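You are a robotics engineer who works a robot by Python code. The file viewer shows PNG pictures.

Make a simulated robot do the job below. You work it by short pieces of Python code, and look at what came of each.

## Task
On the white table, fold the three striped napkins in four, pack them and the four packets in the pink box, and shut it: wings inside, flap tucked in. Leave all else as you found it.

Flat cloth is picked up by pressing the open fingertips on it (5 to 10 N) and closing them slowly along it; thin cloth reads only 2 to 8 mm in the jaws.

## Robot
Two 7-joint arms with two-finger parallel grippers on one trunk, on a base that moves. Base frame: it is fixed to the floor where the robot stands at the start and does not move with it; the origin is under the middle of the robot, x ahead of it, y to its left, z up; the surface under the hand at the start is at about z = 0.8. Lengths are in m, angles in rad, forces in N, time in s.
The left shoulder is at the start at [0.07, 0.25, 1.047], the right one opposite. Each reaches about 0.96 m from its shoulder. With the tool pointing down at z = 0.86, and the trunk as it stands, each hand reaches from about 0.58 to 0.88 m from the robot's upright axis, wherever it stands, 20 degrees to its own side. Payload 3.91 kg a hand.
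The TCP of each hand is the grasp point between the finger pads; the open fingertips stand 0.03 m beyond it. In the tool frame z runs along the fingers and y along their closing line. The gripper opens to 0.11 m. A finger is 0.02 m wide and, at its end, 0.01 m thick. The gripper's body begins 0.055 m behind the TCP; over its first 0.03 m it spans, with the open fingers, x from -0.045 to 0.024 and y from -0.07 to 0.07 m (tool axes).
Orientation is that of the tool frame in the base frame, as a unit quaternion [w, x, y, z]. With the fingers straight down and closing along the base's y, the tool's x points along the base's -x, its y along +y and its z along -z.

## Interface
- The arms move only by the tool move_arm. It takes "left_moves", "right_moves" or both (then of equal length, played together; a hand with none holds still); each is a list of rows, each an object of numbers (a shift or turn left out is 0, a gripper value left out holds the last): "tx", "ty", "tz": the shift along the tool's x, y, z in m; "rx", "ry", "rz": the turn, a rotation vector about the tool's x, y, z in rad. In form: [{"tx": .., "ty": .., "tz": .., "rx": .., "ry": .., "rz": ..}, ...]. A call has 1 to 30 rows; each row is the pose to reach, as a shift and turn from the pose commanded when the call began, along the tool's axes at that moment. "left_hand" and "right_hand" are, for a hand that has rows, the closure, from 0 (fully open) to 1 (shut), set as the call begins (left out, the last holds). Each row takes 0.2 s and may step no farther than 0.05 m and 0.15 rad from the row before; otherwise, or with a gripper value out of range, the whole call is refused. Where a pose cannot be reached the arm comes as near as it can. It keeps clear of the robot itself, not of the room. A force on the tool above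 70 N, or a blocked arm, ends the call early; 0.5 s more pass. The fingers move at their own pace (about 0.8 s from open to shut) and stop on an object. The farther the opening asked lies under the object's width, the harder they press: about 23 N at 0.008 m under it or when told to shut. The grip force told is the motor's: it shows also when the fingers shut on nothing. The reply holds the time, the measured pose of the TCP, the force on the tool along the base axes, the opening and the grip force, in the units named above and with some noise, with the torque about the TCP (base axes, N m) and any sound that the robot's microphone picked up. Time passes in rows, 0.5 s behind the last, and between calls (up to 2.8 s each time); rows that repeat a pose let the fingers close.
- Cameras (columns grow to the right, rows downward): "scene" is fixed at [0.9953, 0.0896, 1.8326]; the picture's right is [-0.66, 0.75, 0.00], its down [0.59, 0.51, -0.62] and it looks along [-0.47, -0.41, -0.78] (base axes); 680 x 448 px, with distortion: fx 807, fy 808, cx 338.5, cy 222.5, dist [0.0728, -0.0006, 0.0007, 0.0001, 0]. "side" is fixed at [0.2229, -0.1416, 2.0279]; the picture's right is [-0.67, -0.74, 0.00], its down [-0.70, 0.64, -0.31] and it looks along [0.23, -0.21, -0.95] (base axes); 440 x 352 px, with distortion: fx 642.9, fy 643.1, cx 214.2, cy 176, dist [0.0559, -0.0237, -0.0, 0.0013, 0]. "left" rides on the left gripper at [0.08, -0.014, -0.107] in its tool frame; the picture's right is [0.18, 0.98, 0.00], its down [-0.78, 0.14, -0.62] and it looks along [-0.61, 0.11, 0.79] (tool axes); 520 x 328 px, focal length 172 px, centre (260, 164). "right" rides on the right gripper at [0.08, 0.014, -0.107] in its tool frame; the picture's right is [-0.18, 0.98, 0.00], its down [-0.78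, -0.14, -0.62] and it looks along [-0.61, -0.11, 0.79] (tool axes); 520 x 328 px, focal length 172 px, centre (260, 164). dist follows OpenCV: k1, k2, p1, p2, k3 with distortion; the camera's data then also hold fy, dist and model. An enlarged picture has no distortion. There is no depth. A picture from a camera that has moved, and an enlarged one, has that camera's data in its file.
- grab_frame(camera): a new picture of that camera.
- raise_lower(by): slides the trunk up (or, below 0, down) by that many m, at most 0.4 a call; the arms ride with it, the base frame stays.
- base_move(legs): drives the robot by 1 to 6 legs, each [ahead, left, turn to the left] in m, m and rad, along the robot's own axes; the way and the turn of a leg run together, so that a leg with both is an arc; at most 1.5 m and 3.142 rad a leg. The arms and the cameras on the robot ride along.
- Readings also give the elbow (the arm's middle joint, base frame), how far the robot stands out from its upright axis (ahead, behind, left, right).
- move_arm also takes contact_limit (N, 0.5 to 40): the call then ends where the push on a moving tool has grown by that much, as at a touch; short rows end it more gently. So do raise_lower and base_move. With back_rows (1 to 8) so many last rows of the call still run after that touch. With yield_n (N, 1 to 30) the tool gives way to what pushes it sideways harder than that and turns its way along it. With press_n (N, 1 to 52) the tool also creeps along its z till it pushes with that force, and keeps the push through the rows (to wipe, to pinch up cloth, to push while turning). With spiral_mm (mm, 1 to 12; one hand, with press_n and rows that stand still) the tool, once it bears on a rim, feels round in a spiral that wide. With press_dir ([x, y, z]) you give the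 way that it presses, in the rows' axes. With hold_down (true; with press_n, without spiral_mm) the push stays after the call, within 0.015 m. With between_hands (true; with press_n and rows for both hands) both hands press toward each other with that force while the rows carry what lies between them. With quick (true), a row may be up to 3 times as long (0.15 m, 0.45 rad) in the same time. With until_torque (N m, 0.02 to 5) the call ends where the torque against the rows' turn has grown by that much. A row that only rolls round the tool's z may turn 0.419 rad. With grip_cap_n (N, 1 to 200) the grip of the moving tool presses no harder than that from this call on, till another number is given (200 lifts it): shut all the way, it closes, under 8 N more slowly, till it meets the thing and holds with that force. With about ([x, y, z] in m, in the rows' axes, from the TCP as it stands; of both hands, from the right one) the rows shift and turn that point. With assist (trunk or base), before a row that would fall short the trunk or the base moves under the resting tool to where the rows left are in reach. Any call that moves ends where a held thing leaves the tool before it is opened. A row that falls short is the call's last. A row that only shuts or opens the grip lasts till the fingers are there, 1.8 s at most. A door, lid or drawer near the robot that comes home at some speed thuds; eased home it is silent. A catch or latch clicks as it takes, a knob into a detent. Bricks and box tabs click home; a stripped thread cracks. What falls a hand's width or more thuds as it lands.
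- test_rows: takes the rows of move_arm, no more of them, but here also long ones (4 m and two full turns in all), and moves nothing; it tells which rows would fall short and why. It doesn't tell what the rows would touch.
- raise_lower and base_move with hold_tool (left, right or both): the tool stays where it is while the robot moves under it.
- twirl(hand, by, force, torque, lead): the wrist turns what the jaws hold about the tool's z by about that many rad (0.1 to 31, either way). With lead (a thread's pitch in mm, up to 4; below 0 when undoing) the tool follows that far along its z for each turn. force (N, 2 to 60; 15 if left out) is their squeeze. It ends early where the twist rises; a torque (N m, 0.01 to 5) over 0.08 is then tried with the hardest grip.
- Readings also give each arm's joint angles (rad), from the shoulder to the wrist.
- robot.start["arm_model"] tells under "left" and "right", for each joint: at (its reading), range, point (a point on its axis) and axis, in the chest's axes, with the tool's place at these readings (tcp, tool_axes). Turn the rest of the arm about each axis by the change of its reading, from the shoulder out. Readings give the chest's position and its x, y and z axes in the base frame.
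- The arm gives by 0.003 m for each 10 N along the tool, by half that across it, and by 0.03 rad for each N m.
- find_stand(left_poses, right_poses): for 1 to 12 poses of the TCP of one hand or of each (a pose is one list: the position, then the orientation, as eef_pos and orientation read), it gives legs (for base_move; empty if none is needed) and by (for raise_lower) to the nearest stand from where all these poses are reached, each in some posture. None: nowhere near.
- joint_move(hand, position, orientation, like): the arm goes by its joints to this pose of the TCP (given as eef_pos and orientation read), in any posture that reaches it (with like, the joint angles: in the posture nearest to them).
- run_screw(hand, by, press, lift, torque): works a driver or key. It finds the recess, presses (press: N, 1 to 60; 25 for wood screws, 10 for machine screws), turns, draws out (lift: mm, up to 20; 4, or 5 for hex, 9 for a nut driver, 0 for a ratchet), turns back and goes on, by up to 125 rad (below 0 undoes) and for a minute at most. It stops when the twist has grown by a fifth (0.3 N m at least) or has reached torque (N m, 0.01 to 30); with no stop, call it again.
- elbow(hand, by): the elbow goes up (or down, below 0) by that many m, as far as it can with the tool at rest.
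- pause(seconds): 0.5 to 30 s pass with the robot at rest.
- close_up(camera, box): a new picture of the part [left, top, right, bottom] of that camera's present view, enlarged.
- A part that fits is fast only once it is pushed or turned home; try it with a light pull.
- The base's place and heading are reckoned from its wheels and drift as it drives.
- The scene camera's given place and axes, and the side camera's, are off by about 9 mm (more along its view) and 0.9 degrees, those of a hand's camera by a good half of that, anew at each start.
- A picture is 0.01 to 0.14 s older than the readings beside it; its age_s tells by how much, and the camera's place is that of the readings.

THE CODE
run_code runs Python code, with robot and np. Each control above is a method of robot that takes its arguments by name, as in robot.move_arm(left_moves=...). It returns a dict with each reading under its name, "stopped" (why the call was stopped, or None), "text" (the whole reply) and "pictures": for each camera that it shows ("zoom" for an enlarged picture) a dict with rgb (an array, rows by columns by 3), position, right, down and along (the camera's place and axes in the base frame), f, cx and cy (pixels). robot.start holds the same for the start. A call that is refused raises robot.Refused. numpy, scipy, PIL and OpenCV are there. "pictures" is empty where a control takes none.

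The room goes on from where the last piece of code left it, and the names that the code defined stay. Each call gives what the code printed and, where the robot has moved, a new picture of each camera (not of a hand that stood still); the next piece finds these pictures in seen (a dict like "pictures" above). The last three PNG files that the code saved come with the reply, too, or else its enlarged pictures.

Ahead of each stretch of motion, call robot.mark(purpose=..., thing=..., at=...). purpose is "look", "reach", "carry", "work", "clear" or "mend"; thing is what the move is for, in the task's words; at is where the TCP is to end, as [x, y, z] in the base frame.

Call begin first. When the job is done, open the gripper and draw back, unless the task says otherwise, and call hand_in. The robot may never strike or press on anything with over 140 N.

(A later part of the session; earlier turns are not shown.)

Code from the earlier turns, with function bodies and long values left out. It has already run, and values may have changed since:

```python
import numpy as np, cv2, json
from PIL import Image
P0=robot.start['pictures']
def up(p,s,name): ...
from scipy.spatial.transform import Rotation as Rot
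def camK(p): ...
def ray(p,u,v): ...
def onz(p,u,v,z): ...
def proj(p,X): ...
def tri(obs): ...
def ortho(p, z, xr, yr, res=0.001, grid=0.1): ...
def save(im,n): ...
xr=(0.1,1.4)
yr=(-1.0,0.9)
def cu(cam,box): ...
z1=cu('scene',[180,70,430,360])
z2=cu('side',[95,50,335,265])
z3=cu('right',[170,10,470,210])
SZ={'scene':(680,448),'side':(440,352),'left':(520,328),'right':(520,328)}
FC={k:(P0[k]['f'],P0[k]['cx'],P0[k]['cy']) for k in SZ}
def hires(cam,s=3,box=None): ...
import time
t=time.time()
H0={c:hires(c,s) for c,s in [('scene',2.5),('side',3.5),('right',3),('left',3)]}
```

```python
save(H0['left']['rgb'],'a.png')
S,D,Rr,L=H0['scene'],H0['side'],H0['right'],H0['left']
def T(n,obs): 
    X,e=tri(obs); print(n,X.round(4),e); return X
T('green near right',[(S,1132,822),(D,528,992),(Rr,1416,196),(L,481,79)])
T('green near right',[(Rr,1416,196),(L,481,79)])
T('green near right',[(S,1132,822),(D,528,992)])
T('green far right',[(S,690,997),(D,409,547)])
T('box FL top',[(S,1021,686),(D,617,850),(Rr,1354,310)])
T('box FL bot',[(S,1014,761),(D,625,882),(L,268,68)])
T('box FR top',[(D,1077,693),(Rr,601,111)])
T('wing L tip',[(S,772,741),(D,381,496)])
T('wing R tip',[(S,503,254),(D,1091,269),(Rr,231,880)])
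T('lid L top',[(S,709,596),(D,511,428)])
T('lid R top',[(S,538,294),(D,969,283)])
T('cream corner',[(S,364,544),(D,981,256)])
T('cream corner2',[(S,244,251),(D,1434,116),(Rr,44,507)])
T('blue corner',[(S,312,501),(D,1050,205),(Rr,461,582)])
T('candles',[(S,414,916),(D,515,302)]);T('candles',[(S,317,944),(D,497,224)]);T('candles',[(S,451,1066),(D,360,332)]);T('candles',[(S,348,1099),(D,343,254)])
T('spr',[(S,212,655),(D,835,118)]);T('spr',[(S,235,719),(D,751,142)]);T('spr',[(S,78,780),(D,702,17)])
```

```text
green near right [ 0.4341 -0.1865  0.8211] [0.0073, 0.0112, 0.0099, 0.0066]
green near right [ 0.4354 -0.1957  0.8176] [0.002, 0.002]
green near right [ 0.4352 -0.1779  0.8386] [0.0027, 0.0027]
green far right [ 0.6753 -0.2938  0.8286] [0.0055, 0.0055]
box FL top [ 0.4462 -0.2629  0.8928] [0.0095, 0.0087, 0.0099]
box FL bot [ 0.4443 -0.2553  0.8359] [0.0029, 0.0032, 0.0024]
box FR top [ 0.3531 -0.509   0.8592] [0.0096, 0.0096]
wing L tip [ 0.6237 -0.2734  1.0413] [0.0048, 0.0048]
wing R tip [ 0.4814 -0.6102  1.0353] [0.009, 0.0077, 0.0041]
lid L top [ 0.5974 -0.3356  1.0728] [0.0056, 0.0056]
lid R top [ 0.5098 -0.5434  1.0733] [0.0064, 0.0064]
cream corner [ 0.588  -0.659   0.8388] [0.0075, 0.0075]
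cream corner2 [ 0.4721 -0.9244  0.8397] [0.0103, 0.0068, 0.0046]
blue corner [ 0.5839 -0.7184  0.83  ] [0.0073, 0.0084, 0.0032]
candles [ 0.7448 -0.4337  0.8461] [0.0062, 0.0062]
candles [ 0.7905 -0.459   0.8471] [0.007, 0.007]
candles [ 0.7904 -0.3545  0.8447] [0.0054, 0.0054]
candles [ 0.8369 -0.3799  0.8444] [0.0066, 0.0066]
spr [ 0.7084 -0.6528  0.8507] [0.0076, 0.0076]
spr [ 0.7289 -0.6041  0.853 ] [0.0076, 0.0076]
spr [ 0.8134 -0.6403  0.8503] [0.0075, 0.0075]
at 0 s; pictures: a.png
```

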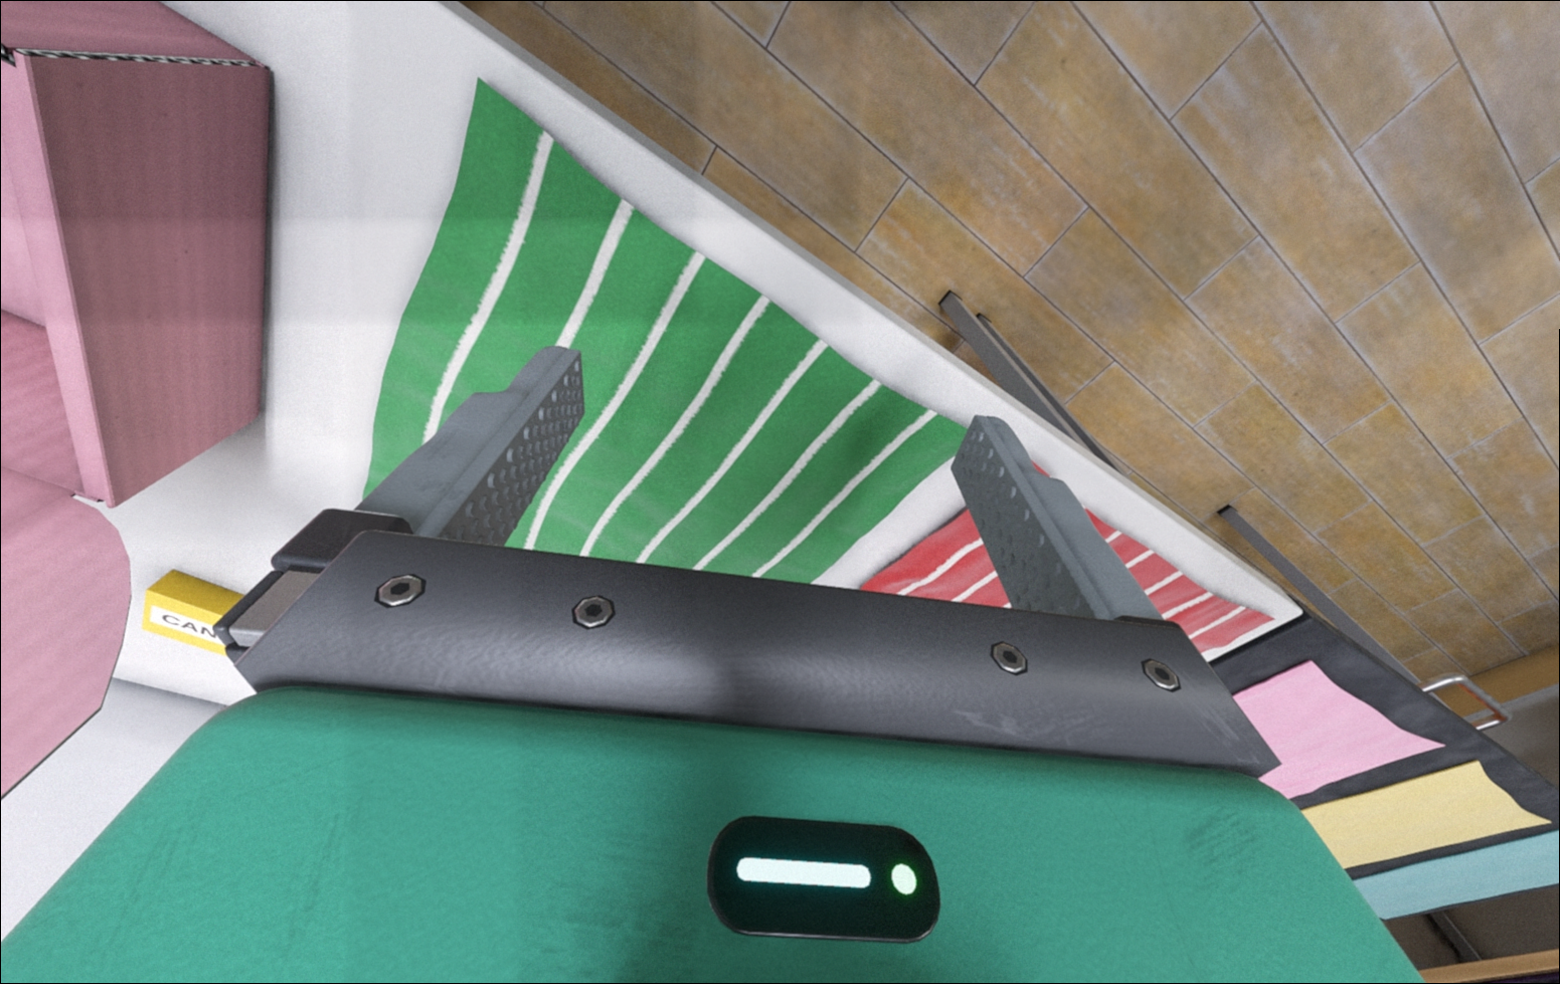

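```python
def q2R(q): return Rot.from_quat([q[1],q[2],q[3],q[0]]).as_matrix()
def R2q(R):
    q=Rot.from_matrix(R).as_quat(); return [float(q[3]),float(q[0]),float(q[1]),float(q[2])]
st=robot.start
def tipbox(st,h):
    p=np.array(st[h+'_eef_pos']);R=q2R(st[h+'_orientation']);w=st[h+'_gripper_width']/2
    return [np.array([p+R@np.array([x,s*y,0.03]) for x,y in[(-.01,w),(.01,w),(.01,w+.01),(-.01,w+.01)]]) for s in(-1,1)]
def draw(p,polys,col=(255,0,0),im=None,closed=True):
    if im is None: im=p['rgb'].copy()
    for P in polys:
        uv=proj(p,P)
        if (uv>-5000).all(): cv2.polylines(im,[np.round(uv*8).astype(np.int32)],closed,col,1,cv2.LINE_AA,3)
    return im
def crop(im,c,r=60,s=4,step=20):
    x0,y0=int(c[0]-r),int(c[1]-r)
    M=np.array([[s,0,-x0*s+(s-1)/2],[0,s,-y0*s+(s-1)/2]],float)
    o=cv2.warpAffine(im,M,(2*r*s,2*r*s),flags=cv2.INTER_CUBIC)
    for x in range((x0//step+1)*step,x0+2*r,step):
        X=int((x-x0)*s+(s-1)/2); cv2.line(o,(X,0),(X,8),(0,0,255),1); cv2.putText(o,str(x),(X-14,20),0,0.38,(0,0,255),1)
    for y in range((y0//step+1)*step,y0+2*r,step):
        Y=int((y-y0)*s+(s-1)/2); cv2.line(o,(0,Y),(8,Y),(0,0,255),1); cv2.putText(o,str(y),(10,Y+4),0,0.38,(0,0,255),1)
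    return o
def sheet(ims,n):
    while len(ims)%n: ims.append(np.zeros_like(ims[0]))
    return np.vstack([np.hstack(ims[i:i+n]) for i in range(0,len(ims),n)])
tb={h:tipbox(st,h) for h in('left','right')}
ims=[]
for c,hs in[('scene',['left','right']),('side',['left','right']),('left',['left']),('right',['right'])]:
    im=draw(H0[c],sum([tb[h] for h in hs],[]))
    for h in hs:
        for P in tb[h]: ims.append(crop(im,proj(H0[c],P.mean(0))[0],50,4))
save(sheet(ims,4),'a.png')
```

```text
at 0 s; pictures: a.png
```

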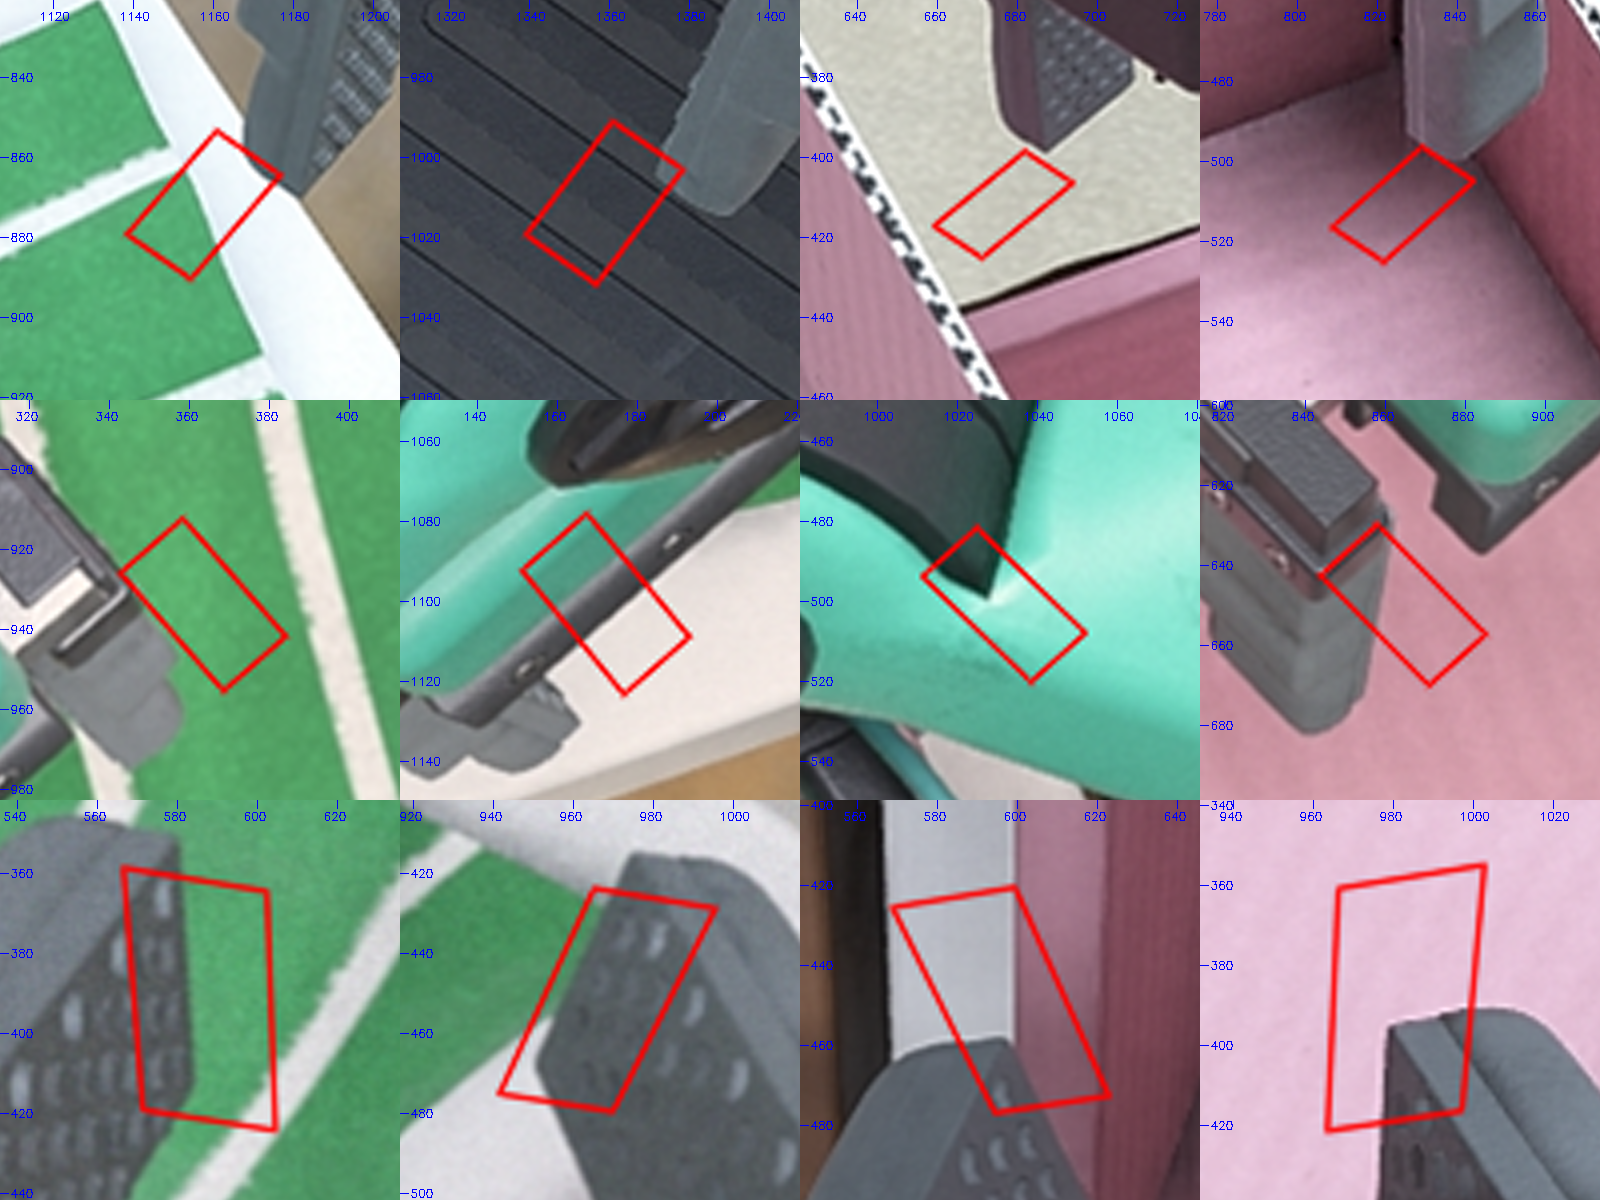

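```python
pts=[(S,1132,822),(D,528,992),(Rr,1416,196),(L,481,79),
(S,1021,686),(D,620,850),(Rr,1354,310),(L,15,55),
(S,1014,761),(D,625,882),(L,268,68),(Rr,1215,256),
(D,1077,693),(Rr,601,111),(D,1058,735),(Rr,655,108),
(S,740,800),(D,521,558),(L,110,505),(S,742,874),
(Rr,610,485),(Rr,990,440),(Rr,651,459),(D,551,598)]
save(sheet([crop(p['rgb'],(u,v),40,4) for p,u,v in pts],4),'a.png')
```

```text
at 0 s; pictures: a.png
```

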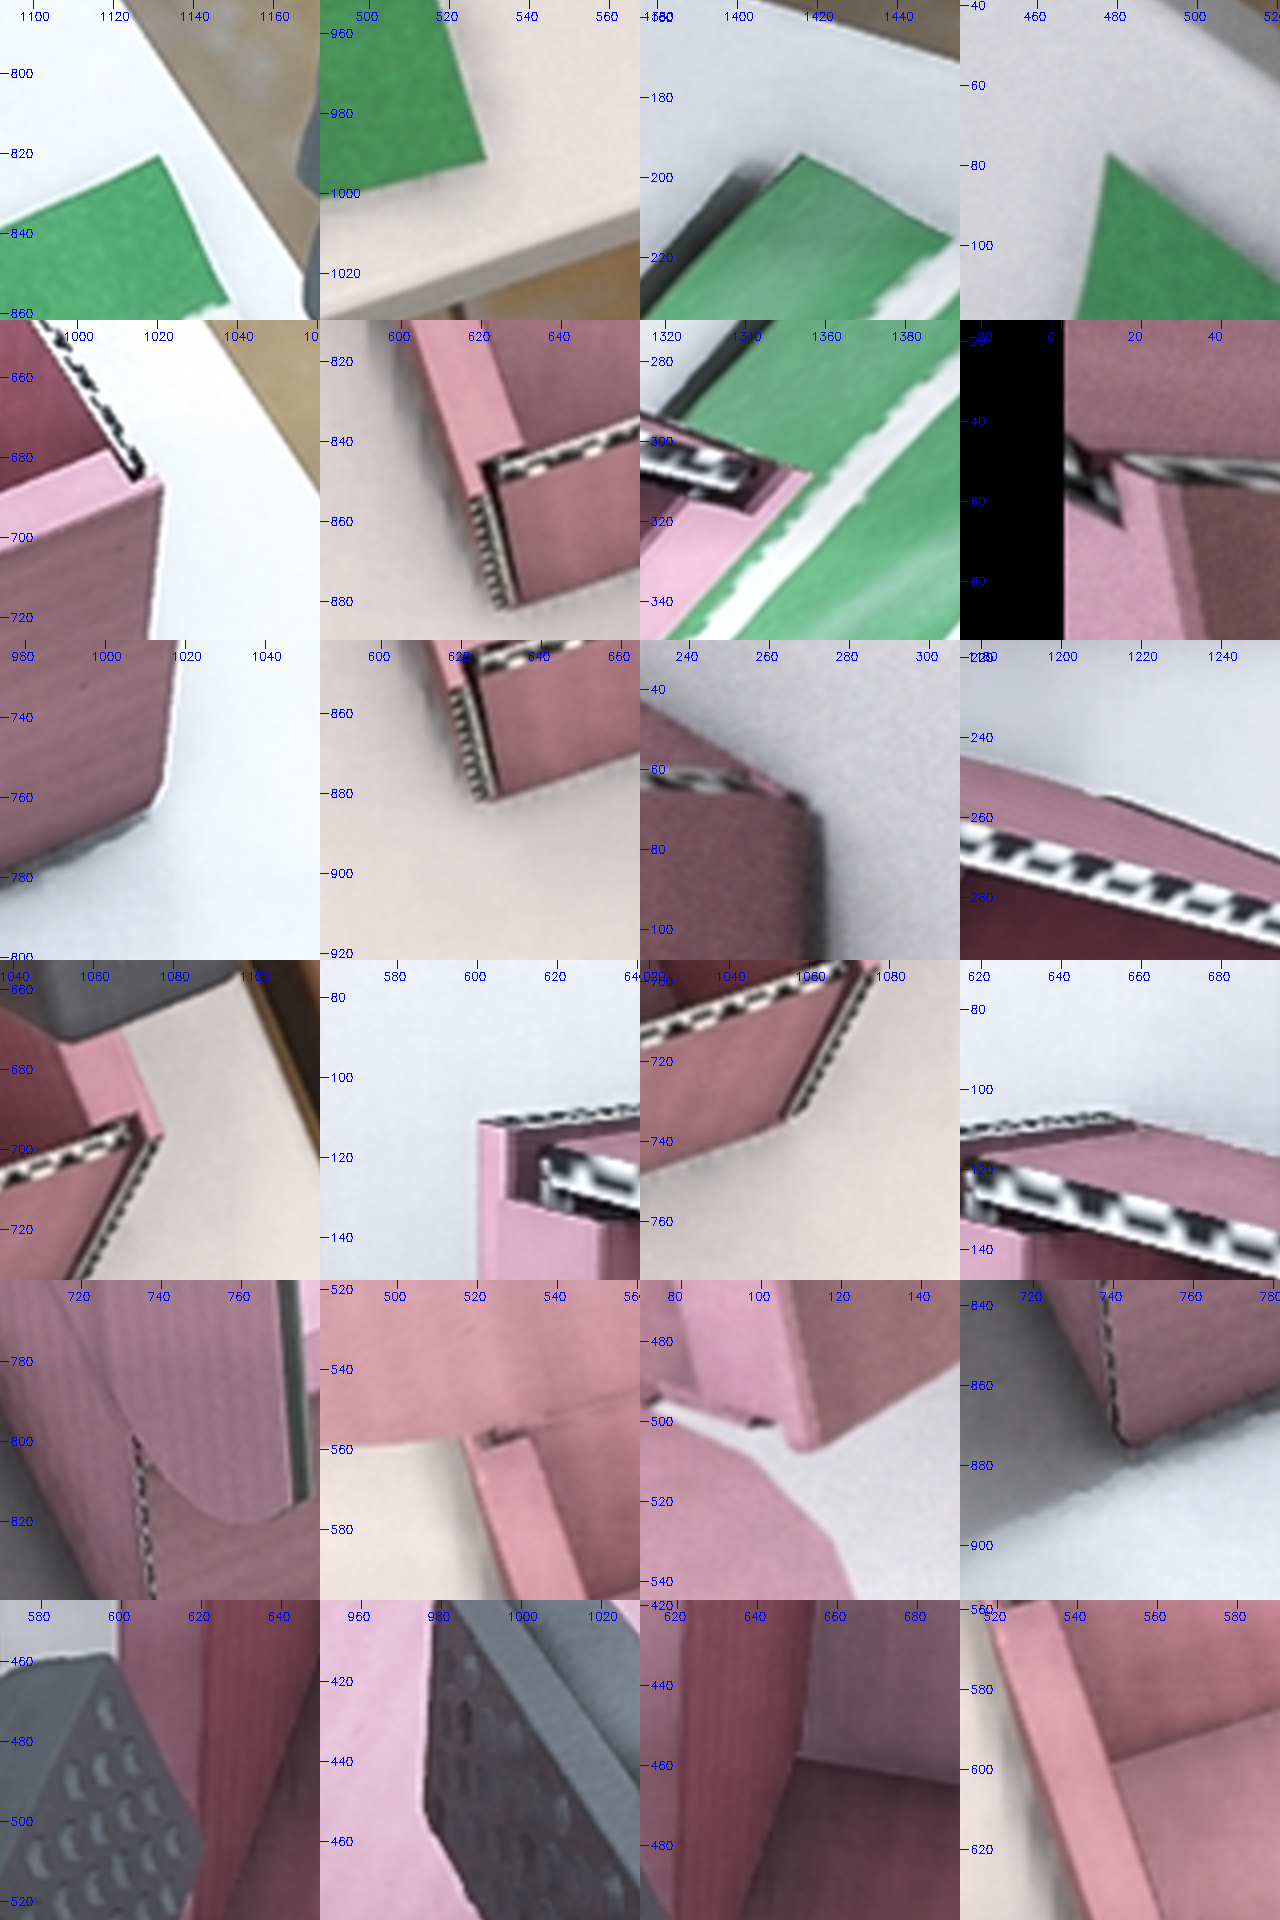

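```python
from scipy.optimize import least_squares
CAL={c:np.zeros(6) for c in SZ}
def corr(p,c6):
    R=np.array([p['right'],p['down'],p['along']],float)
    u,s,vt=np.linalg.svd(R);R=u@vt
    R2=Rot.from_rotvec(c6[3:]).as_matrix()@R
    q=dict(p); q['position']=np.array(p['position'])+R.T@c6[:3]; q['right'],q['down'],q['along']=R2; return q
V={'S':('scene',S),'D':('side',D),'R':('right',Rr),'L':('left',L)}
OBS={ # name: (zprior group or None, [(view,u,v)])
'g_nr':('cl',[('S',1131.5,820.5),('D',529.5,992),('R',1416,194),('L',478,77)]),
'g_fr':('cl',[('S',690,997),('D',409,547)]),
's1n':('cl',[('S',1151,861),('D',480,1002),('R',1459,219),('L',548,135)]),
's2n':('cl',[('S',1175,914),('D',416,1015),('R',1504,250),('L',627,204)]),
's3n':('cl',[('S',1205,968),('D',354,1034),('R',1556,268),('L',699,255)]),
's4n':('cl',[('S',1240,1021),('D',293,1054),('L',764,298)]),
's5n':('cl',[('S',1271,1079),('L',822,342)]),
's1f':('cl',[('S',709,1037),('D',362,559)]),
's2f':('cl',[('S',733,1096),('D',303,575)]),
'bFLt':('top',[('S',1020.5,686),('D',618,853),('R',1355,308),('L',20,50)]),
'bFRt':('top',[('D',1077,696),('R',602,111)]),
'bFRb':('tb',[('D',1056,735),('R',657,107)]),
'bFLb':('tb',[('S',1013,762),('D',626,881),('L',268,67)]),
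'bBLt':('top',[('S',735,803),('D',518,559),('L',109,507)]),
'wL':(None,[('S',772,741),('D',381,496)]),
'wR':(None,[('S',503,254),('D',1091,269),('R',231,880)]),
'lL':(None,[('S',709,596),('D',511,428)]),
'lR':(None,[('S',538,294),('D',969,283)]),
'c1':('c2',[('S',364,544),('D',981,256)]),
'c2':('c2',[('S',244,251),('D',1434,116),('R',44,507)]),
'b1':(None,[('S',312,501),('D',1050,205),('R',461,582)]),
'b2':(None,[('S',217,290),('D',1366,92),('R',124,548)]),
'k1':('pk',[('S',414,916),('D',515,302)]),'k2':('pk',[('S',317,944),('D',497,224)]),'k3':('pk',[('S',451,1066),('D',360,332),('L',149,589)]),'k4':('pk',[('S',348,1099),('D',343,254),('L',143,631)]),
'p1':('pk',[('S',212,655),('D',835,118)]),'p2':('pk',[('S',235,719),('D',751,142)]),'p3':('pk',[('S',78,780),('D',702,17)]),
}
# gripper-fixed points: (view, hand, toolpoint or key, u,v, sigma)
GO=[('L','left',(.01,-.055,.03),581,351,2),('L','left',(-.01,-.055,.03),584,414,2),('L','left',(.01,.055,.03),974,416,2),('L','left',(-.01,.055,.03),951,467,2),
('R','right',(.01,-.055,.03),598,459,2),('R','right',(-.01,-.055,.03),621,506,2),('R','right',(.01,.055,.03),979,395,2),('R','right',(-.01,.055,.03),976,453,2),
('S','left',(-.01,-.055,.03),1182,870,2),('S','right',(-.01,-.055,.03),687.5,399,2),('S','right',(.01,-.055,.03),709,382,2),('S','right',(-.01,.055,.03),828,493,2.5),('S','left',(-.01,.055,.03),1372,1005,2.5),
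('D','left',(.01,-.06,.03),357,962,5),('D','right',(.01,.06,.03),851,677,5)]
SCR={'L':[(400,590),(593,611),(1009,657),(1161,674)],'R':[(436,748),(576,735),(963,696),(1142,678)]}
names=list(OBS); groups=['cl','top','tb','c2','pk']
def unpack(x):
    c={k:x[6*i:6*i+6] for i,k in enumerate(SZ)}; i=24
    dh={'left':x[i:i+6],'right':x[i+6:i+12]}; i+=12
    sc=x[i:i+4]; i+=4; g=dict(zip(groups,x[i:i+5])); i+=5
    return c,dh,sc,g,x[i:].reshape(-1,3)
def handpose(h,dh): return np.array(st[h+'_eef_pos'])+dh[h][:3],Rot.from_rotvec(dh[h][3:]).as_matrix()@q2R(st[h+'_orientation'])
def views(c,dh):
    o={}
    for k,(cam,p) in V.items():
        q=corr(p,c[cam])
        if cam in dh:
            Rd=Rot.from_rotvec(dh[cam][3:]).as_matrix(); p0=np.array(st[cam+'_eef_pos'])
            q['position']=p0+dh[cam][:3]+Rd@(q['position']-p0)
            for a in('right','down','along'): q[a]=Rd@q[a]
        o[k]=q
    return o
def res(x):
    c,dh,sc,g,X=unpack(x); vw=views(c,dh); r=[]
    for k in SZ:
        s=1 if k in('scene','side') else 0.6
        r+=list(c[k]/(s*np.array([.006,.006,.009,.01,.01,.01])))
    for h in dh: r+=list(dh[h]/np.array([.0025]*3+[.004]*3))
    for n,P in zip(names,X):
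        gr,ob=OBS[n]
        for v,a,b in ob: r+=list((proj(vw[v],P)[0]-(a,b))/1.5)
        if gr: r.append((P[2]-g[gr])/0.001)
    for v,h,tp,a,b,s in GO:
        p,R=handpose(h,dh); r+=list((proj(vw[v],p+R@np.array(tp))[0]-(a,b))/s)
    for v,h in(('L','left'),('R','right')):
        p,R=handpose(h,dh)
        for y,uv in zip((-sc[1],-sc[0],sc[0],sc[1]),SCR[v]): r+=list((proj(vw[v],p+R@np.array([sc[2],y,sc[3]]))[0]-uv)/1.5)
    r.append((sc[2]-0.024)/0.004); r.append((g['cl']-g['tb'])/0.002)
    return np.array(r)
x0=np.r_[np.zeros(36),[.026,.047,.024,-.06],[.82,.89,.82,.83,.845],np.array([tri([(V[v][1],a,b) for v,a,b in OBS[n][1]])[0] for n in names]).ravel()]
sol=least_squares(res,x0,loss='soft_l1',x_scale=0.01)
c,dh,sc,g,X=unpack(sol.x)
np.set_printoptions(precision=4,suppress=True,linewidth=160)
print(sol.cost,len(sol.fun),np.abs(sol.fun).max());print(c);print(dh);print(sc,g)
vw=views(c,dh)
for n,P in zip(names,X): print(n,P,[tuple((proj(vw[v],P)[0]-(a,b)).round(1).tolist()) for v,a,b in OBS[n][1]])
CAL={k:v.copy() for k,v in c.items()}; PT=dict(zip(names,X))
```

```text
287.86545049357335 261 98.90236727356682
{'scene': array([ 0.0024,  0.0003,  0.0228,  0.012 ,  0.0126, -0.0031]), 'side': array([ 0.0011, -0.0015,  0.0015, -0.0068, -0.0099, -0.0041]), 'left': array([ 0.0018,  0.0008,  0.0115,  0.002 ,  0.0002, -0.0016]), 'right': array([-0.0009, -0.0113,  0.0054,  0.0016,  0.0044, -0.0097])}
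{'left': array([-0.0015, -0.0003, -0.    ,  0.0013, -0.0013,  0.0019]), 'right': array([ 0.0023,  0.0005,  0.0006,  0.0026, -0.0001, -0.0064])}
[ 0.025   0.0455  0.0234 -0.0629] {'cl': np.float64(0.8051451828783867), 'top': np.float64(0.8805259198358432), 'tb': np.float64(0.8036068333497394), 'c2': np.float64(0.8026780379937444), 'pk': np.float64(0.819347545601089)}
g_nr [ 0.4392 -0.1936  0.8067] [(0.0, 0.9), (0.5, -0.2), (-0.3, 0.9), (0.7, -1.2)]
g_fr [ 0.6824 -0.3101  0.8043] [(0.9, -1.1), (-1.0, -1.5)]
s1n [ 0.453  -0.17    0.8069] [(-0.2, 0.0), (0.2, 0.4), (-0.6, -0.4), (0.5, 0.2)]
s2n [ 0.4716 -0.1403  0.8057] [(-0.7, 1.3), (0.1, -0.5), (0.1, -1.0), (-0.0, -0.1)]
s3n [ 0.4863 -0.1091  0.8046] [(0.0, 0.1), (0.3, -0.1), (0.4, 0.2), (-0.2, 0.0)]
s4n [ 0.4996 -0.0776  0.8049] [(-0.8, -0.7), (-0.2, 1.3), (-0.0, 0.6)]
s5n [ 0.5156 -0.046   0.8045] [(0.6, -0.7), (-0.2, 0.8)]
s1f [ 0.6935 -0.2854  0.8053] [(0.4, 0.5), (0.5, -0.4)]
s2f [ 0.709  -0.2536  0.805 ] [(-0.1, -0.3), (-0.4, 0.1)]
bFLt [ 0.4497 -0.2717  0.8804] [(-0.2, 0.6), (1.0, -0.4), (0.4, 0.7), (0.2, -0.4)]
bFRt [ 0.3488 -0.5076  0.8806] [(0.5, -0.0), (0.2, 0.1)]
bFRb [ 0.3492 -0.5067  0.8036] [(-0.1, 0.1), (-0.1, 0.0)]
bFLb [ 0.4511 -0.2711  0.8033] [(-0.8, 0.6), (-2.9, 0.8), (-0.7, -0.4)]
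bBLt [ 0.6101 -0.3385  0.8806] [(1.1, 3.6), (-3.0, -3.0), (-1.2, -4.6)]
wL [ 0.6293 -0.2871  1.0206] [(-0.2, -0.1), (-0.1, 0.2)]
wR [ 0.4861 -0.6273  1.0165] [(-0.4, -0.3), (0.1, 0.4), (0.1, 0.0)]
lL [ 0.6026 -0.3501  1.0511] [(0.4, 0.2), (0.2, -0.4)]
lR [ 0.5131 -0.5641  1.0456] [(-0.5, -0.2), (-0.2, 0.4)]
c1 [ 0.5932 -0.687   0.8027] [(0.7, 0.3), (0.2, -0.7)]
c2 [ 0.4729 -0.9627  0.8027] [(-0.1, -0.6), (-0.5, -0.2), (0.1, -0.6)]
b1 [ 0.5909 -0.7435  0.7992] [(0.2, 0.2), (-0.9, -0.1), (-1.3, -0.3)]
b2 [ 0.512  -0.9425  0.8051] [(0.0, -0.2), (0.1, -0.0), (0.2, 0.1)]
k1 [ 0.7525 -0.4531  0.8192] [(-0.3, -0.5), (-0.4, 0.3)]
k2 [ 0.7988 -0.4794  0.8195] [(0.3, 0.5), (0.5, -0.3)]
k3 [ 0.7979 -0.3728  0.8192] [(-1.5, -1.5), (0.9, 1.6), (148.4, 48.6)]
k4 [ 0.845  -0.3988  0.8191] [(-0.1, -0.7), (1.4, 0.0), (141.4, 39.0)]
p1 [ 0.7157 -0.679   0.8191] [(0.3, -0.4), (-0.4, -0.4)]
p2 [ 0.7368 -0.6299  0.8199] [(0.0, 1.5), (1.1, 0.1)]
p3 [ 0.8224 -0.6664  0.8195] [(-0.4, 0.1), (0.2, 0.5)]
at 0 s; pictures: none, as the robot has not moved
```

```python
OBS['k3']=('pk',OBS['k3'][1][:2]);OBS['k4']=('pk',OBS['k4'][1][:2])
OBS['k1'][1].append(('L',149,589));OBS['k2'][1].append(('L',143,631))
OBS['bBLt']=('top',[('D',518,557),('L',109,505)])
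sol=least_squares(res,sol.x,loss='soft_l1',x_scale=0.01)
c,dh,sc,g,X=unpack(sol.x)
print(sol.cost,len(sol.fun),np.abs(sol.fun).max());print(c);print(dh);print(sc,g)
vw=views(c,dh)
CAL={k:v.copy() for k,v in c.items()}; PT=dict(zip(names,X))
ZT=0.803
a=onz(vw['D'],1150,797,ZT);b=onz(vw['D'],0,1187,ZT);print(a,b)
a2=onz(vw['S'],890,447,ZT);b2=onz(vw['S'],1315,1114,ZT);print(a2,b2)
a3=onz(vw['L'],1298,612,ZT);b3=onz(vw['L'],440,2,ZT);print(a3,b3)
for p,q in((a,b),(a2,b2),(b3,a3)): print(np.degrees(np.arctan2(*(q-p)[:2])))
TH=-np.radians(22.6)
def setTH(th):
    global TH,RT; TH=th; RT=Rot.from_euler('z',TH).as_matrix()
setTH(TH)
def W(u,v=None,z=None): return RT@(np.array(u,float) if v is None else np.array([u,v,z],float))
def U(p): return RT.T@np.array(p,float)
def inT(p):
    q=dict(p)
    for k in('position','right','down','along'): q[k]=RT.T@np.array(p[k])
    return q
for n,P in zip(names,X): print(n,U(P),[tuple((proj(vw[v],P)[0]-(a,b)).round(1).tolist()) for v,a,b in OBS[n][1]])
xr=(0.4,1.2);yr=(-0.45,0.75)
save(np.vstack([ortho(inT(vw[k]),ZT,xr,yr,0.001) for k in 'SD']),'a.png')
save(np.vstack([ortho(inT(vw[k]),ZT,xr,yr,0.001) for k in 'LR']),'b.png')
```

```text
30.477267339687582 259 3.0663734005566345
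{'scene': array([0.0025, 0.0034, 0.0218, 0.0092, 0.0128, 0.0026]), 'side': array([ 0.0082, -0.0021,  0.0006, -0.0063, -0.0038,  0.0019]), 'left': array([ 0.0021,  0.0011,  0.0117, -0.0011,  0.0031, -0.0036]), 'right': array([-0.0011, -0.011 ,  0.0057,  0.0008,  0.0026, -0.0081])}
{'left': array([-0.0014,  0.0002,  0.    , -0.0001,  0.0023, -0.0031]), 'right': array([ 0.0025,  0.0003,  0.0008,  0.0017, -0.0022, -0.0017])}
[ 0.0249  0.0452  0.0234 -0.063 ] {'cl': np.float64(0.8053739483816841), 'top': np.float64(0.8807934173503383), 'tb': np.float64(0.8031165083758549), 'c2': np.float64(0.8040488783437189), 'pk': np.float64(0.820452432747388)}
[ 0.2893 -0.5215  0.803 ] [0.5476 0.0808 0.803 ]
[ 0.3108 -0.4864  0.803 ] [ 0.5145 -0.0177  0.803 ]
[0.6543 0.3476 0.803 ] [ 0.4192 -0.2048  0.803 ]
23.214359540992945
23.49171315746023
23.05585866168606
g_nr [ 0.4786 -0.0105  0.8064] [(0.1, 1.1), (0.8, 0.0), (-0.2, 0.5), (0.4, -0.6)]
g_fr [ 0.7484 -0.0226  0.8046] [(1.1, -0.9), (-0.8, -1.7)]
s1n [0.4822 0.0167 0.8067] [(-0.1, 0.2), (0.3, 0.4), (-0.5, -0.3), (0.3, 0.2)]
s2n [0.4879 0.0513 0.8057] [(-0.6, 1.4), (0.0, -0.8), (0.3, -0.4), (0.1, -0.6)]
s3n [0.4894 0.0858 0.8048] [(0.0, 0.0), (0.2, -0.8), (0.5, 1.2), (0.3, -1.0)]
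s4n [0.4897 0.1201 0.8053] [(-1.2, -0.7), (-0.5, -0.0), (0.8, -0.2)]
s5n [0.4926 0.1553 0.8051] [(-0.5, -0.6), (0.7, 0.3)]
s1f [0.7491 0.0045 0.8055] [(0.7, 0.7), (0.7, -0.6)]
s2f [0.751  0.0398 0.8053] [(0.2, -0.1), (-0.1, -0.2)]
bFLt [ 0.5184 -0.079   0.8804] [(0.3, -0.6), (2.0, 0.2), (0.3, -0.6), (-0.1, 1.2)]
bFRt [ 0.5181 -0.3351  0.8808] [(0.4, -0.0), (0.2, 0.1)]
bFRb [ 0.5182 -0.3341  0.8031] [(0.2, 0.1), (0.0, 0.1)]
bFLb [ 0.519  -0.0783  0.8027] [(-0.5, -0.6), (-0.5, 1.9), (-0.4, 0.5)]
bBLt [ 0.6917 -0.0787  0.8811] [(0.1, -0.2), (0.2, -0.2)]
wL [ 0.6912 -0.0229  1.0193] [(-0.1, -0.0), (-0.0, 0.1)]
wR [ 0.6914 -0.3919  1.0165] [(-0.2, -0.6), (-0.3, 0.1), (0.0, -0.1)]
lL [ 0.6911 -0.0916  1.0497] [(0.5, 0.3), (0.2, -0.5)]
lR [ 0.6918 -0.3238  1.0447] [(-0.4, -0.2), (-0.1, 0.4)]
c1 [ 0.8128 -0.4038  0.804 ] [(0.6, 0.2), (0.1, -0.7)]
c2 [ 0.8092 -0.7038  0.8041] [(-0.2, -0.0), (-0.2, -0.0), (-0.1, -0.3)]
b1 [ 0.8326 -0.4569  0.8002] [(0.1, 0.2), (-0.6, 0.1), (-1.0, -0.1)]
b2 [ 0.8373 -0.6701  0.8066] [(0.1, 0.2), (0.4, 0.2), (0.2, 0.4)]
k1 [ 0.8686 -0.1265  0.8196] [(-0.1, 0.1), (-0.8, 0.5), (-1.1, 0.4)]
k2 [ 0.9215 -0.1325  0.8208] [(0.2, 0.5), (-0.2, -0.5), (-0.3, -1.2)]
k3 [ 0.8793 -0.0343  0.8204] [(-1.1, -0.5), (-0.6, 1.4)]
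k4 [ 0.9327 -0.0399  0.8205] [(0.1, 0.1), (0.1, -0.2)]
p1 [ 0.9225 -0.3488  0.8202] [(0.2, -0.6), (-0.5, -0.3)]
p2 [ 0.9228 -0.2954  0.821 ] [(-0.0, 1.3), (1.0, 0.1)]
p3 [ 1.0157 -0.2955  0.8206] [(-0.6, -0.0), (0.1, 0.8)]
at 0 s; pictures: a.png, b.png
```

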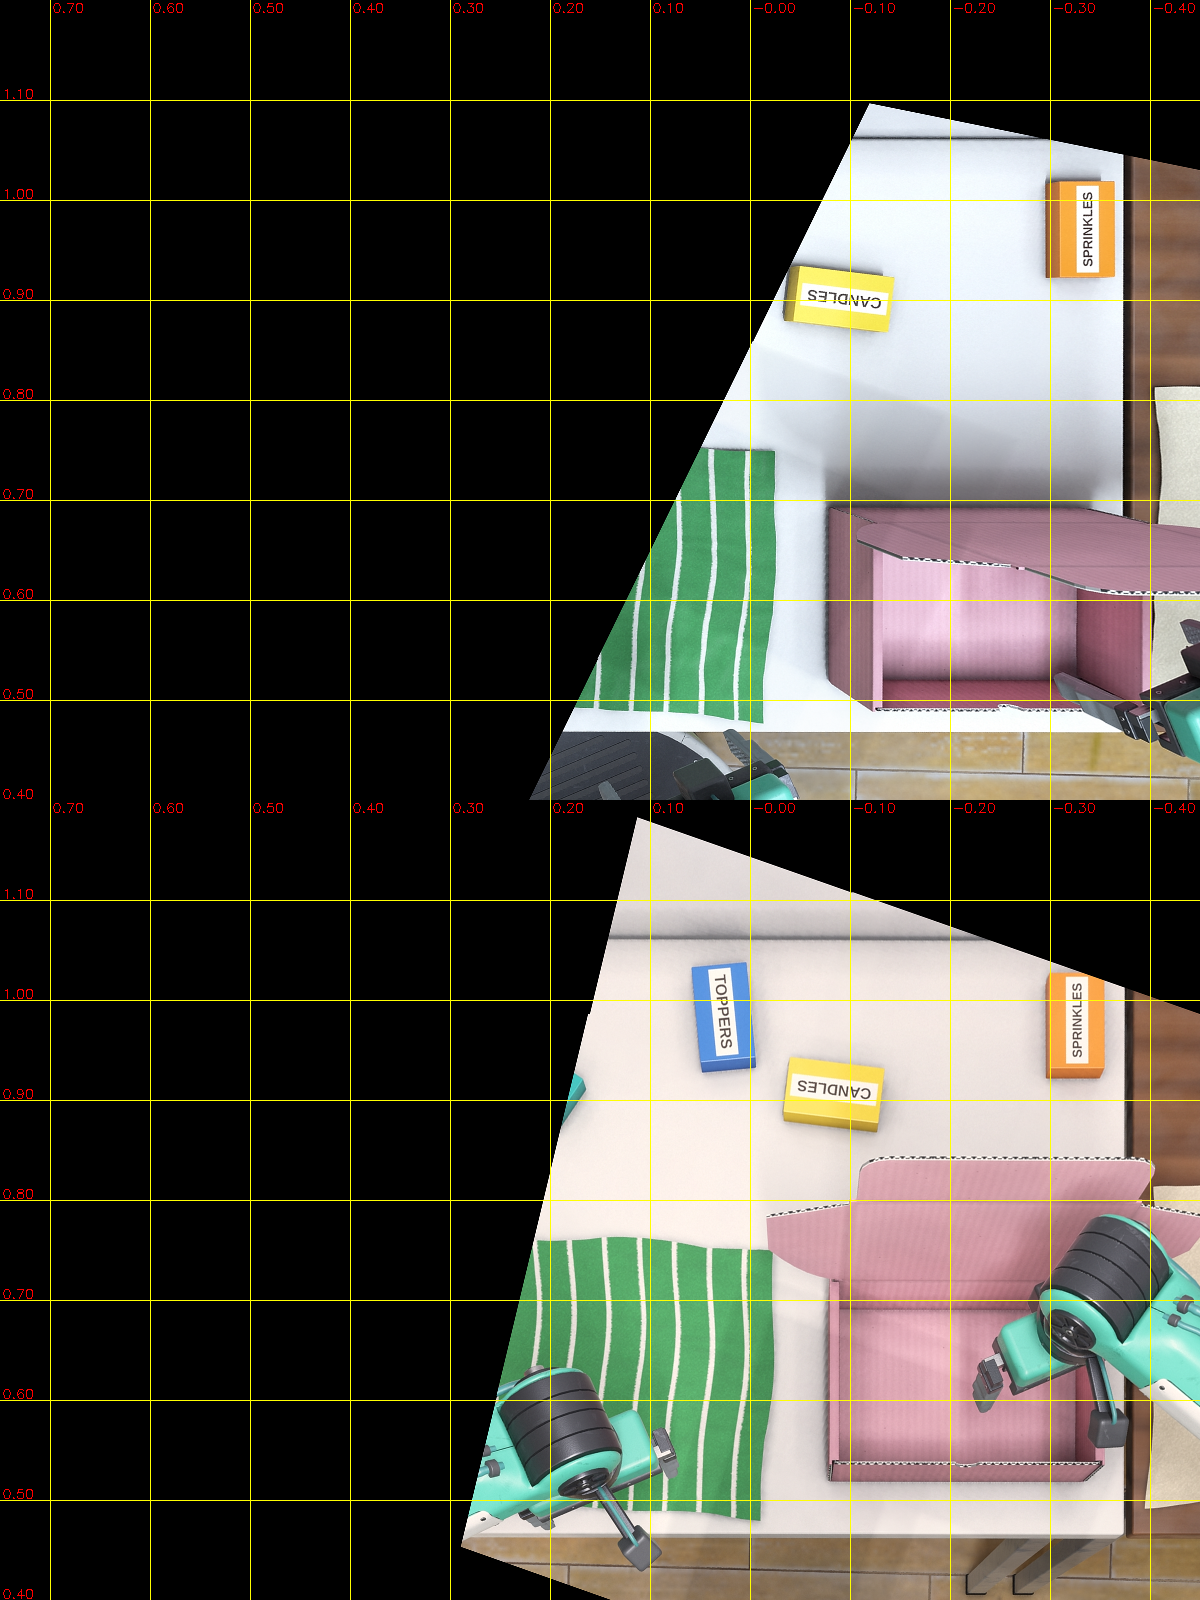

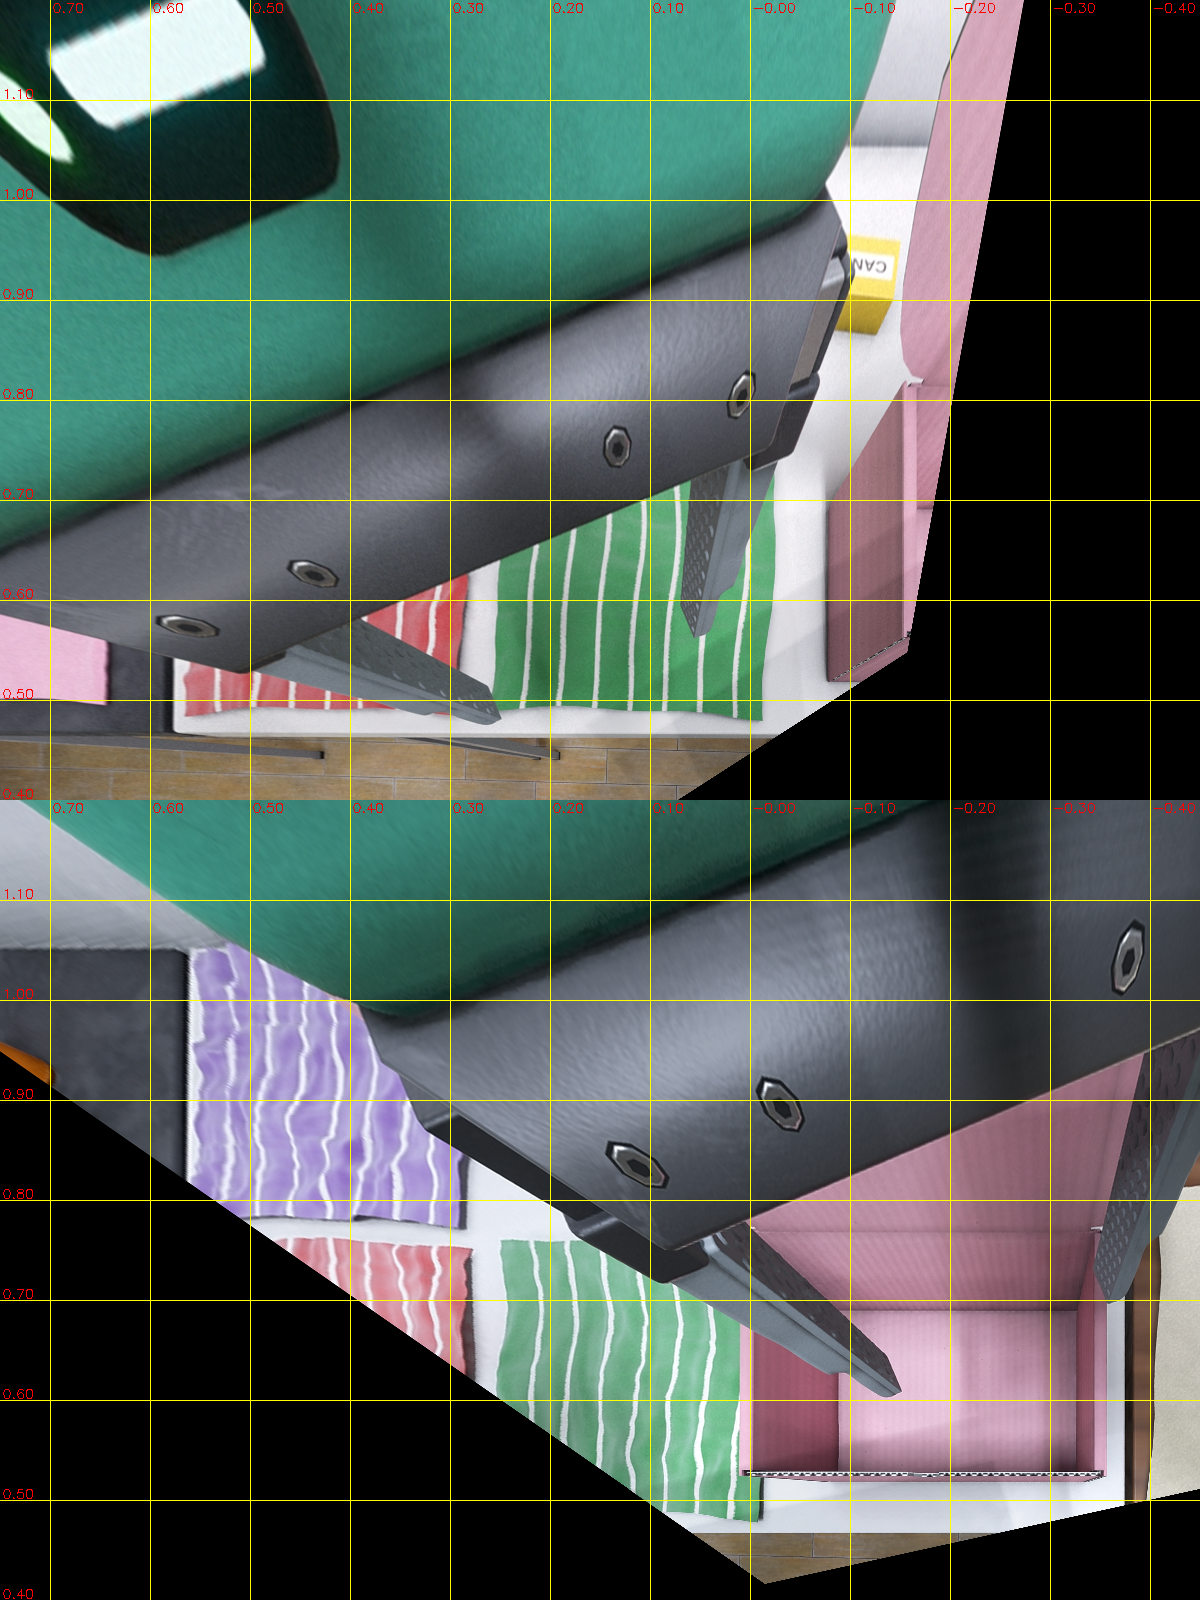

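```python
AM=robot.start['arm_model']
def fk(h,q):
    m=AM[h]; R=np.eye(3); t=np.zeros(3); pts=[];axs=[]
    for i in range(7):
        a=np.array(m['axis'][i]);a=a/np.linalg.norm(a);p=np.array(m['point'][i])
        pts.append(R@p+t);axs.append(R@a)
        Ri=Rot.from_rotvec(a*(q[i]-m['at'][i])).as_matrix()
        t=R@(p-Ri@p)+t; R=R@Ri
    return R@np.array(m['tcp'])+t,R@np.array(m['tool_axes']).T,np.array(pts),np.array(axs)
def ik(h,q,p,R,n=30):
    q=np.array(q,float); lim=np.array(AM[h]['range'])
    for it in range(n):
        pp,RR,pts,axs=fk(h,q)
        e=np.r_[p-pp,0.3*Rot.from_matrix(R@RR.T).as_rotvec()]
        if np.linalg.norm(e)<2e-4: break
        J=np.vstack([np.cross(axs,pp-pts).T,0.3*axs.T])
        w=np.clip(np.minimum(q-lim[:,0],lim[:,1]-q)/0.3,0.02,1)
        dq=w*(J.T@np.linalg.solve((J*w)@J.T+1e-4*np.eye(6),e)); dq*=min(1,0.3/np.abs(dq).max())
        q=np.clip(q+dq,lim[:,0]+0.01,lim[:,1]-0.01)
    return q,np.linalg.norm(e)
for h in('left','right'):
    p,R,pts,axs=fk(h,st[h+'_joint angles']); C=np.array(st['chest axes']).T
    print(h,C@p+st['chest position'],st[h+'_eef_pos'],[round(np.linalg.norm(pts[b]-pts[a]),3) for a,b in((1,3),(3,5))],np.linalg.norm(p-pts[5]))
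def ori(yaw=0,lean=None,deg=0):
    """table frame. yaw 0: closing along v, camera toward robot; yaw +90: camera to the right(-v). lean: horizontal direction in which the wrist leans"""
    R=Rot.from_euler('z',yaw,degrees=True).as_matrix()@np.diag([-1.,1,-1])
    if lean is not None and deg:
        d=np.array([lean[0],lean[1],0.]);d/=np.linalg.norm(d)
        R=Rot.from_rotvec(np.cross([0,0,1],d)*np.radians(deg)).as_matrix()@R
    return R
# reach check at candidate stands (table frame)
def chk(h,stand,dz,poses,q=None):
    q=AM[h]['at'] if q is None else q
    Rb=Rot.from_euler('z',stand[2],degrees=True).as_matrix(); c=np.array([stand[0],stand[1],1.0467+dz])+Rb@[0.005,0,0]
    for p,R in poses:
        p1,R1=Rb.T@(np.array(p)-c),Rb.T@R
        p0,R0,_,_=fk(h,q); rv=Rot.from_matrix(R1@R0.T).as_rotvec()
        for s in np.linspace(0.1,1,10): q,e=ik(h,q,p0+s*(p1-p0),Rot.from_rotvec(s*rv).as_matrix()@R0,10)
        pts=fk(h,q)[2]@Rb.T+c
        print(h,np.array(p),'err %.3f'%e,q.round(2),'elbow',pts[3].round(2))
    return q
for dz in(0.1,0.2):
    print(dz)
    chk('left',(0.06,0.3,0),dz,[((.74,.535,.835),ori(-90)),((.5,.535,.835),ori(-90)),((.93,.535,.835),ori(-90)),((.74,.23,.835),ori(-90)),((.5,.23,.835),ori(-90))])
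    chk('right',(0.06,0.3,0),dz,[((.74,.31,.835),ori(90)),((.5,.31,.835),ori(90)),((.93,.31,.835),ori(90)),((.74,.0,.835),ori(90)),((.5,.0,.835),ori(90))])
```

```text
left [ 0.4934 -0.0693  0.9511] [0.4962, -0.0713, 0.9493] [np.float64(0.401), np.float64(0.37)] 0.19000686829705388
right [ 0.4322 -0.4701  0.9651] [0.4359, -0.4724, 0.9629] [np.float64(0.4), np.float64(0.371)] 0.1900017105222144
0.1
left [0.74  0.535 0.835] err 0.000 [ 1.4   0.63 -1.62  1.37  1.47 -1.4  -0.81] elbow [0.46 0.77 1.09]
left [0.5   0.535 0.835] err 0.000 [ 1.35  0.98 -1.69  2.19  1.29 -1.4  -0.33] elbow [0.36 0.87 1.09]
left [0.93  0.535 0.835] err 0.115 [ 1.41  0.04 -1.58  0.12  1.56 -1.37 -1.49] elbow [0.53 0.55 1.09]
left [0.74  0.23  0.835] err 0.000 [ 1.41 -0.01 -1.65  0.98  1.48 -1.42 -0.57] elbow [0.53 0.53 1.08]
left [0.5   0.23  0.835] err 0.000 [ 1.39  0.16 -1.72  1.82  1.36 -1.45  0.12] elbow [0.52 0.6  1.07]
right [0.74  0.31  0.835] err 0.000 [ 1.62  0.09 -2.03  1.13  1.83 -1.19 -0.59] elbow [0.53 0.03 1.16]
right [0.5   0.31  0.835] err 0.000 [ 1.78  0.19 -2.13  1.95  1.58 -1.02  0.13] elbow [ 0.52 -0.    1.22]
right [0.93  0.31  0.835] err 0.089 [ 1.46 -0.2  -2.01  0.24  1.95 -1.26 -1.14] elbow [0.52 0.15 1.1 ]
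right [0.74  0.    0.835] err 0.000 [ 1.72  0.65 -2.18  1.37  1.82 -1.1  -0.95] elbow [ 0.46 -0.18  1.19]
right [0.5   0.    0.835] err 0.000 [ 1.91  1.02 -2.37  2.18  1.42 -1.06 -0.44] elbow [ 0.34 -0.28  1.21]
0.2
left [0.74  0.535 0.835] err 0.000 [ 1.29  0.57 -1.7   1.25  1.43 -1.24 -0.85] elbow [0.47 0.75 1.15]
left [0.5   0.535 0.835] err 0.000 [ 1.23  0.92 -1.82  2.06  1.12 -1.23 -0.32] elbow [0.37 0.86 1.16]
left [0.93  0.535 0.835] err 0.096 [ 1.29  0.07 -1.62  0.19  1.58 -1.21 -1.45] elbow [0.52 0.56 1.14]
left [0.74  0.23  0.835] err 0.000 [ 1.29 -0.08 -1.74  0.81  1.46 -1.28 -0.64] elbow [0.51 0.5  1.13]
left [0.5   0.23  0.835] err 0.000 [ 1.29  0.13 -1.86  1.71  1.24 -1.3   0.09] elbow [0.51 0.58 1.13]
right [0.74  0.31  0.835] err 0.000 [ 1.46  0.03 -2.08  0.99  1.77 -1.09 -0.64] elbow [0.53 0.06 1.19]
right [0.5   0.31  0.835] err 0.000 [ 1.6   0.13 -2.23  1.83  1.42 -0.92  0.17] elbow [0.53 0.02 1.25]
right [0.93  0.31  0.835] err 0.087 [ 1.28 -0.3  -2.05  0.04  1.98 -1.18 -1.26] elbow [0.49 0.19 1.13]
right [0.74  0.    0.835] err 0.209 [ 1.17 -0.07 -1.96  0.04  2.   -1.49 -1.8 ] elbow [0.49 0.1  1.09]
right [0.5   0.    0.835] err 0.539 [ 0.86 -0.39 -1.89  0.04  1.84 -1.76 -2.05] elbow [0.4  0.22 1.01]
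at 0 s; pictures: none, as the robot has not moved
```

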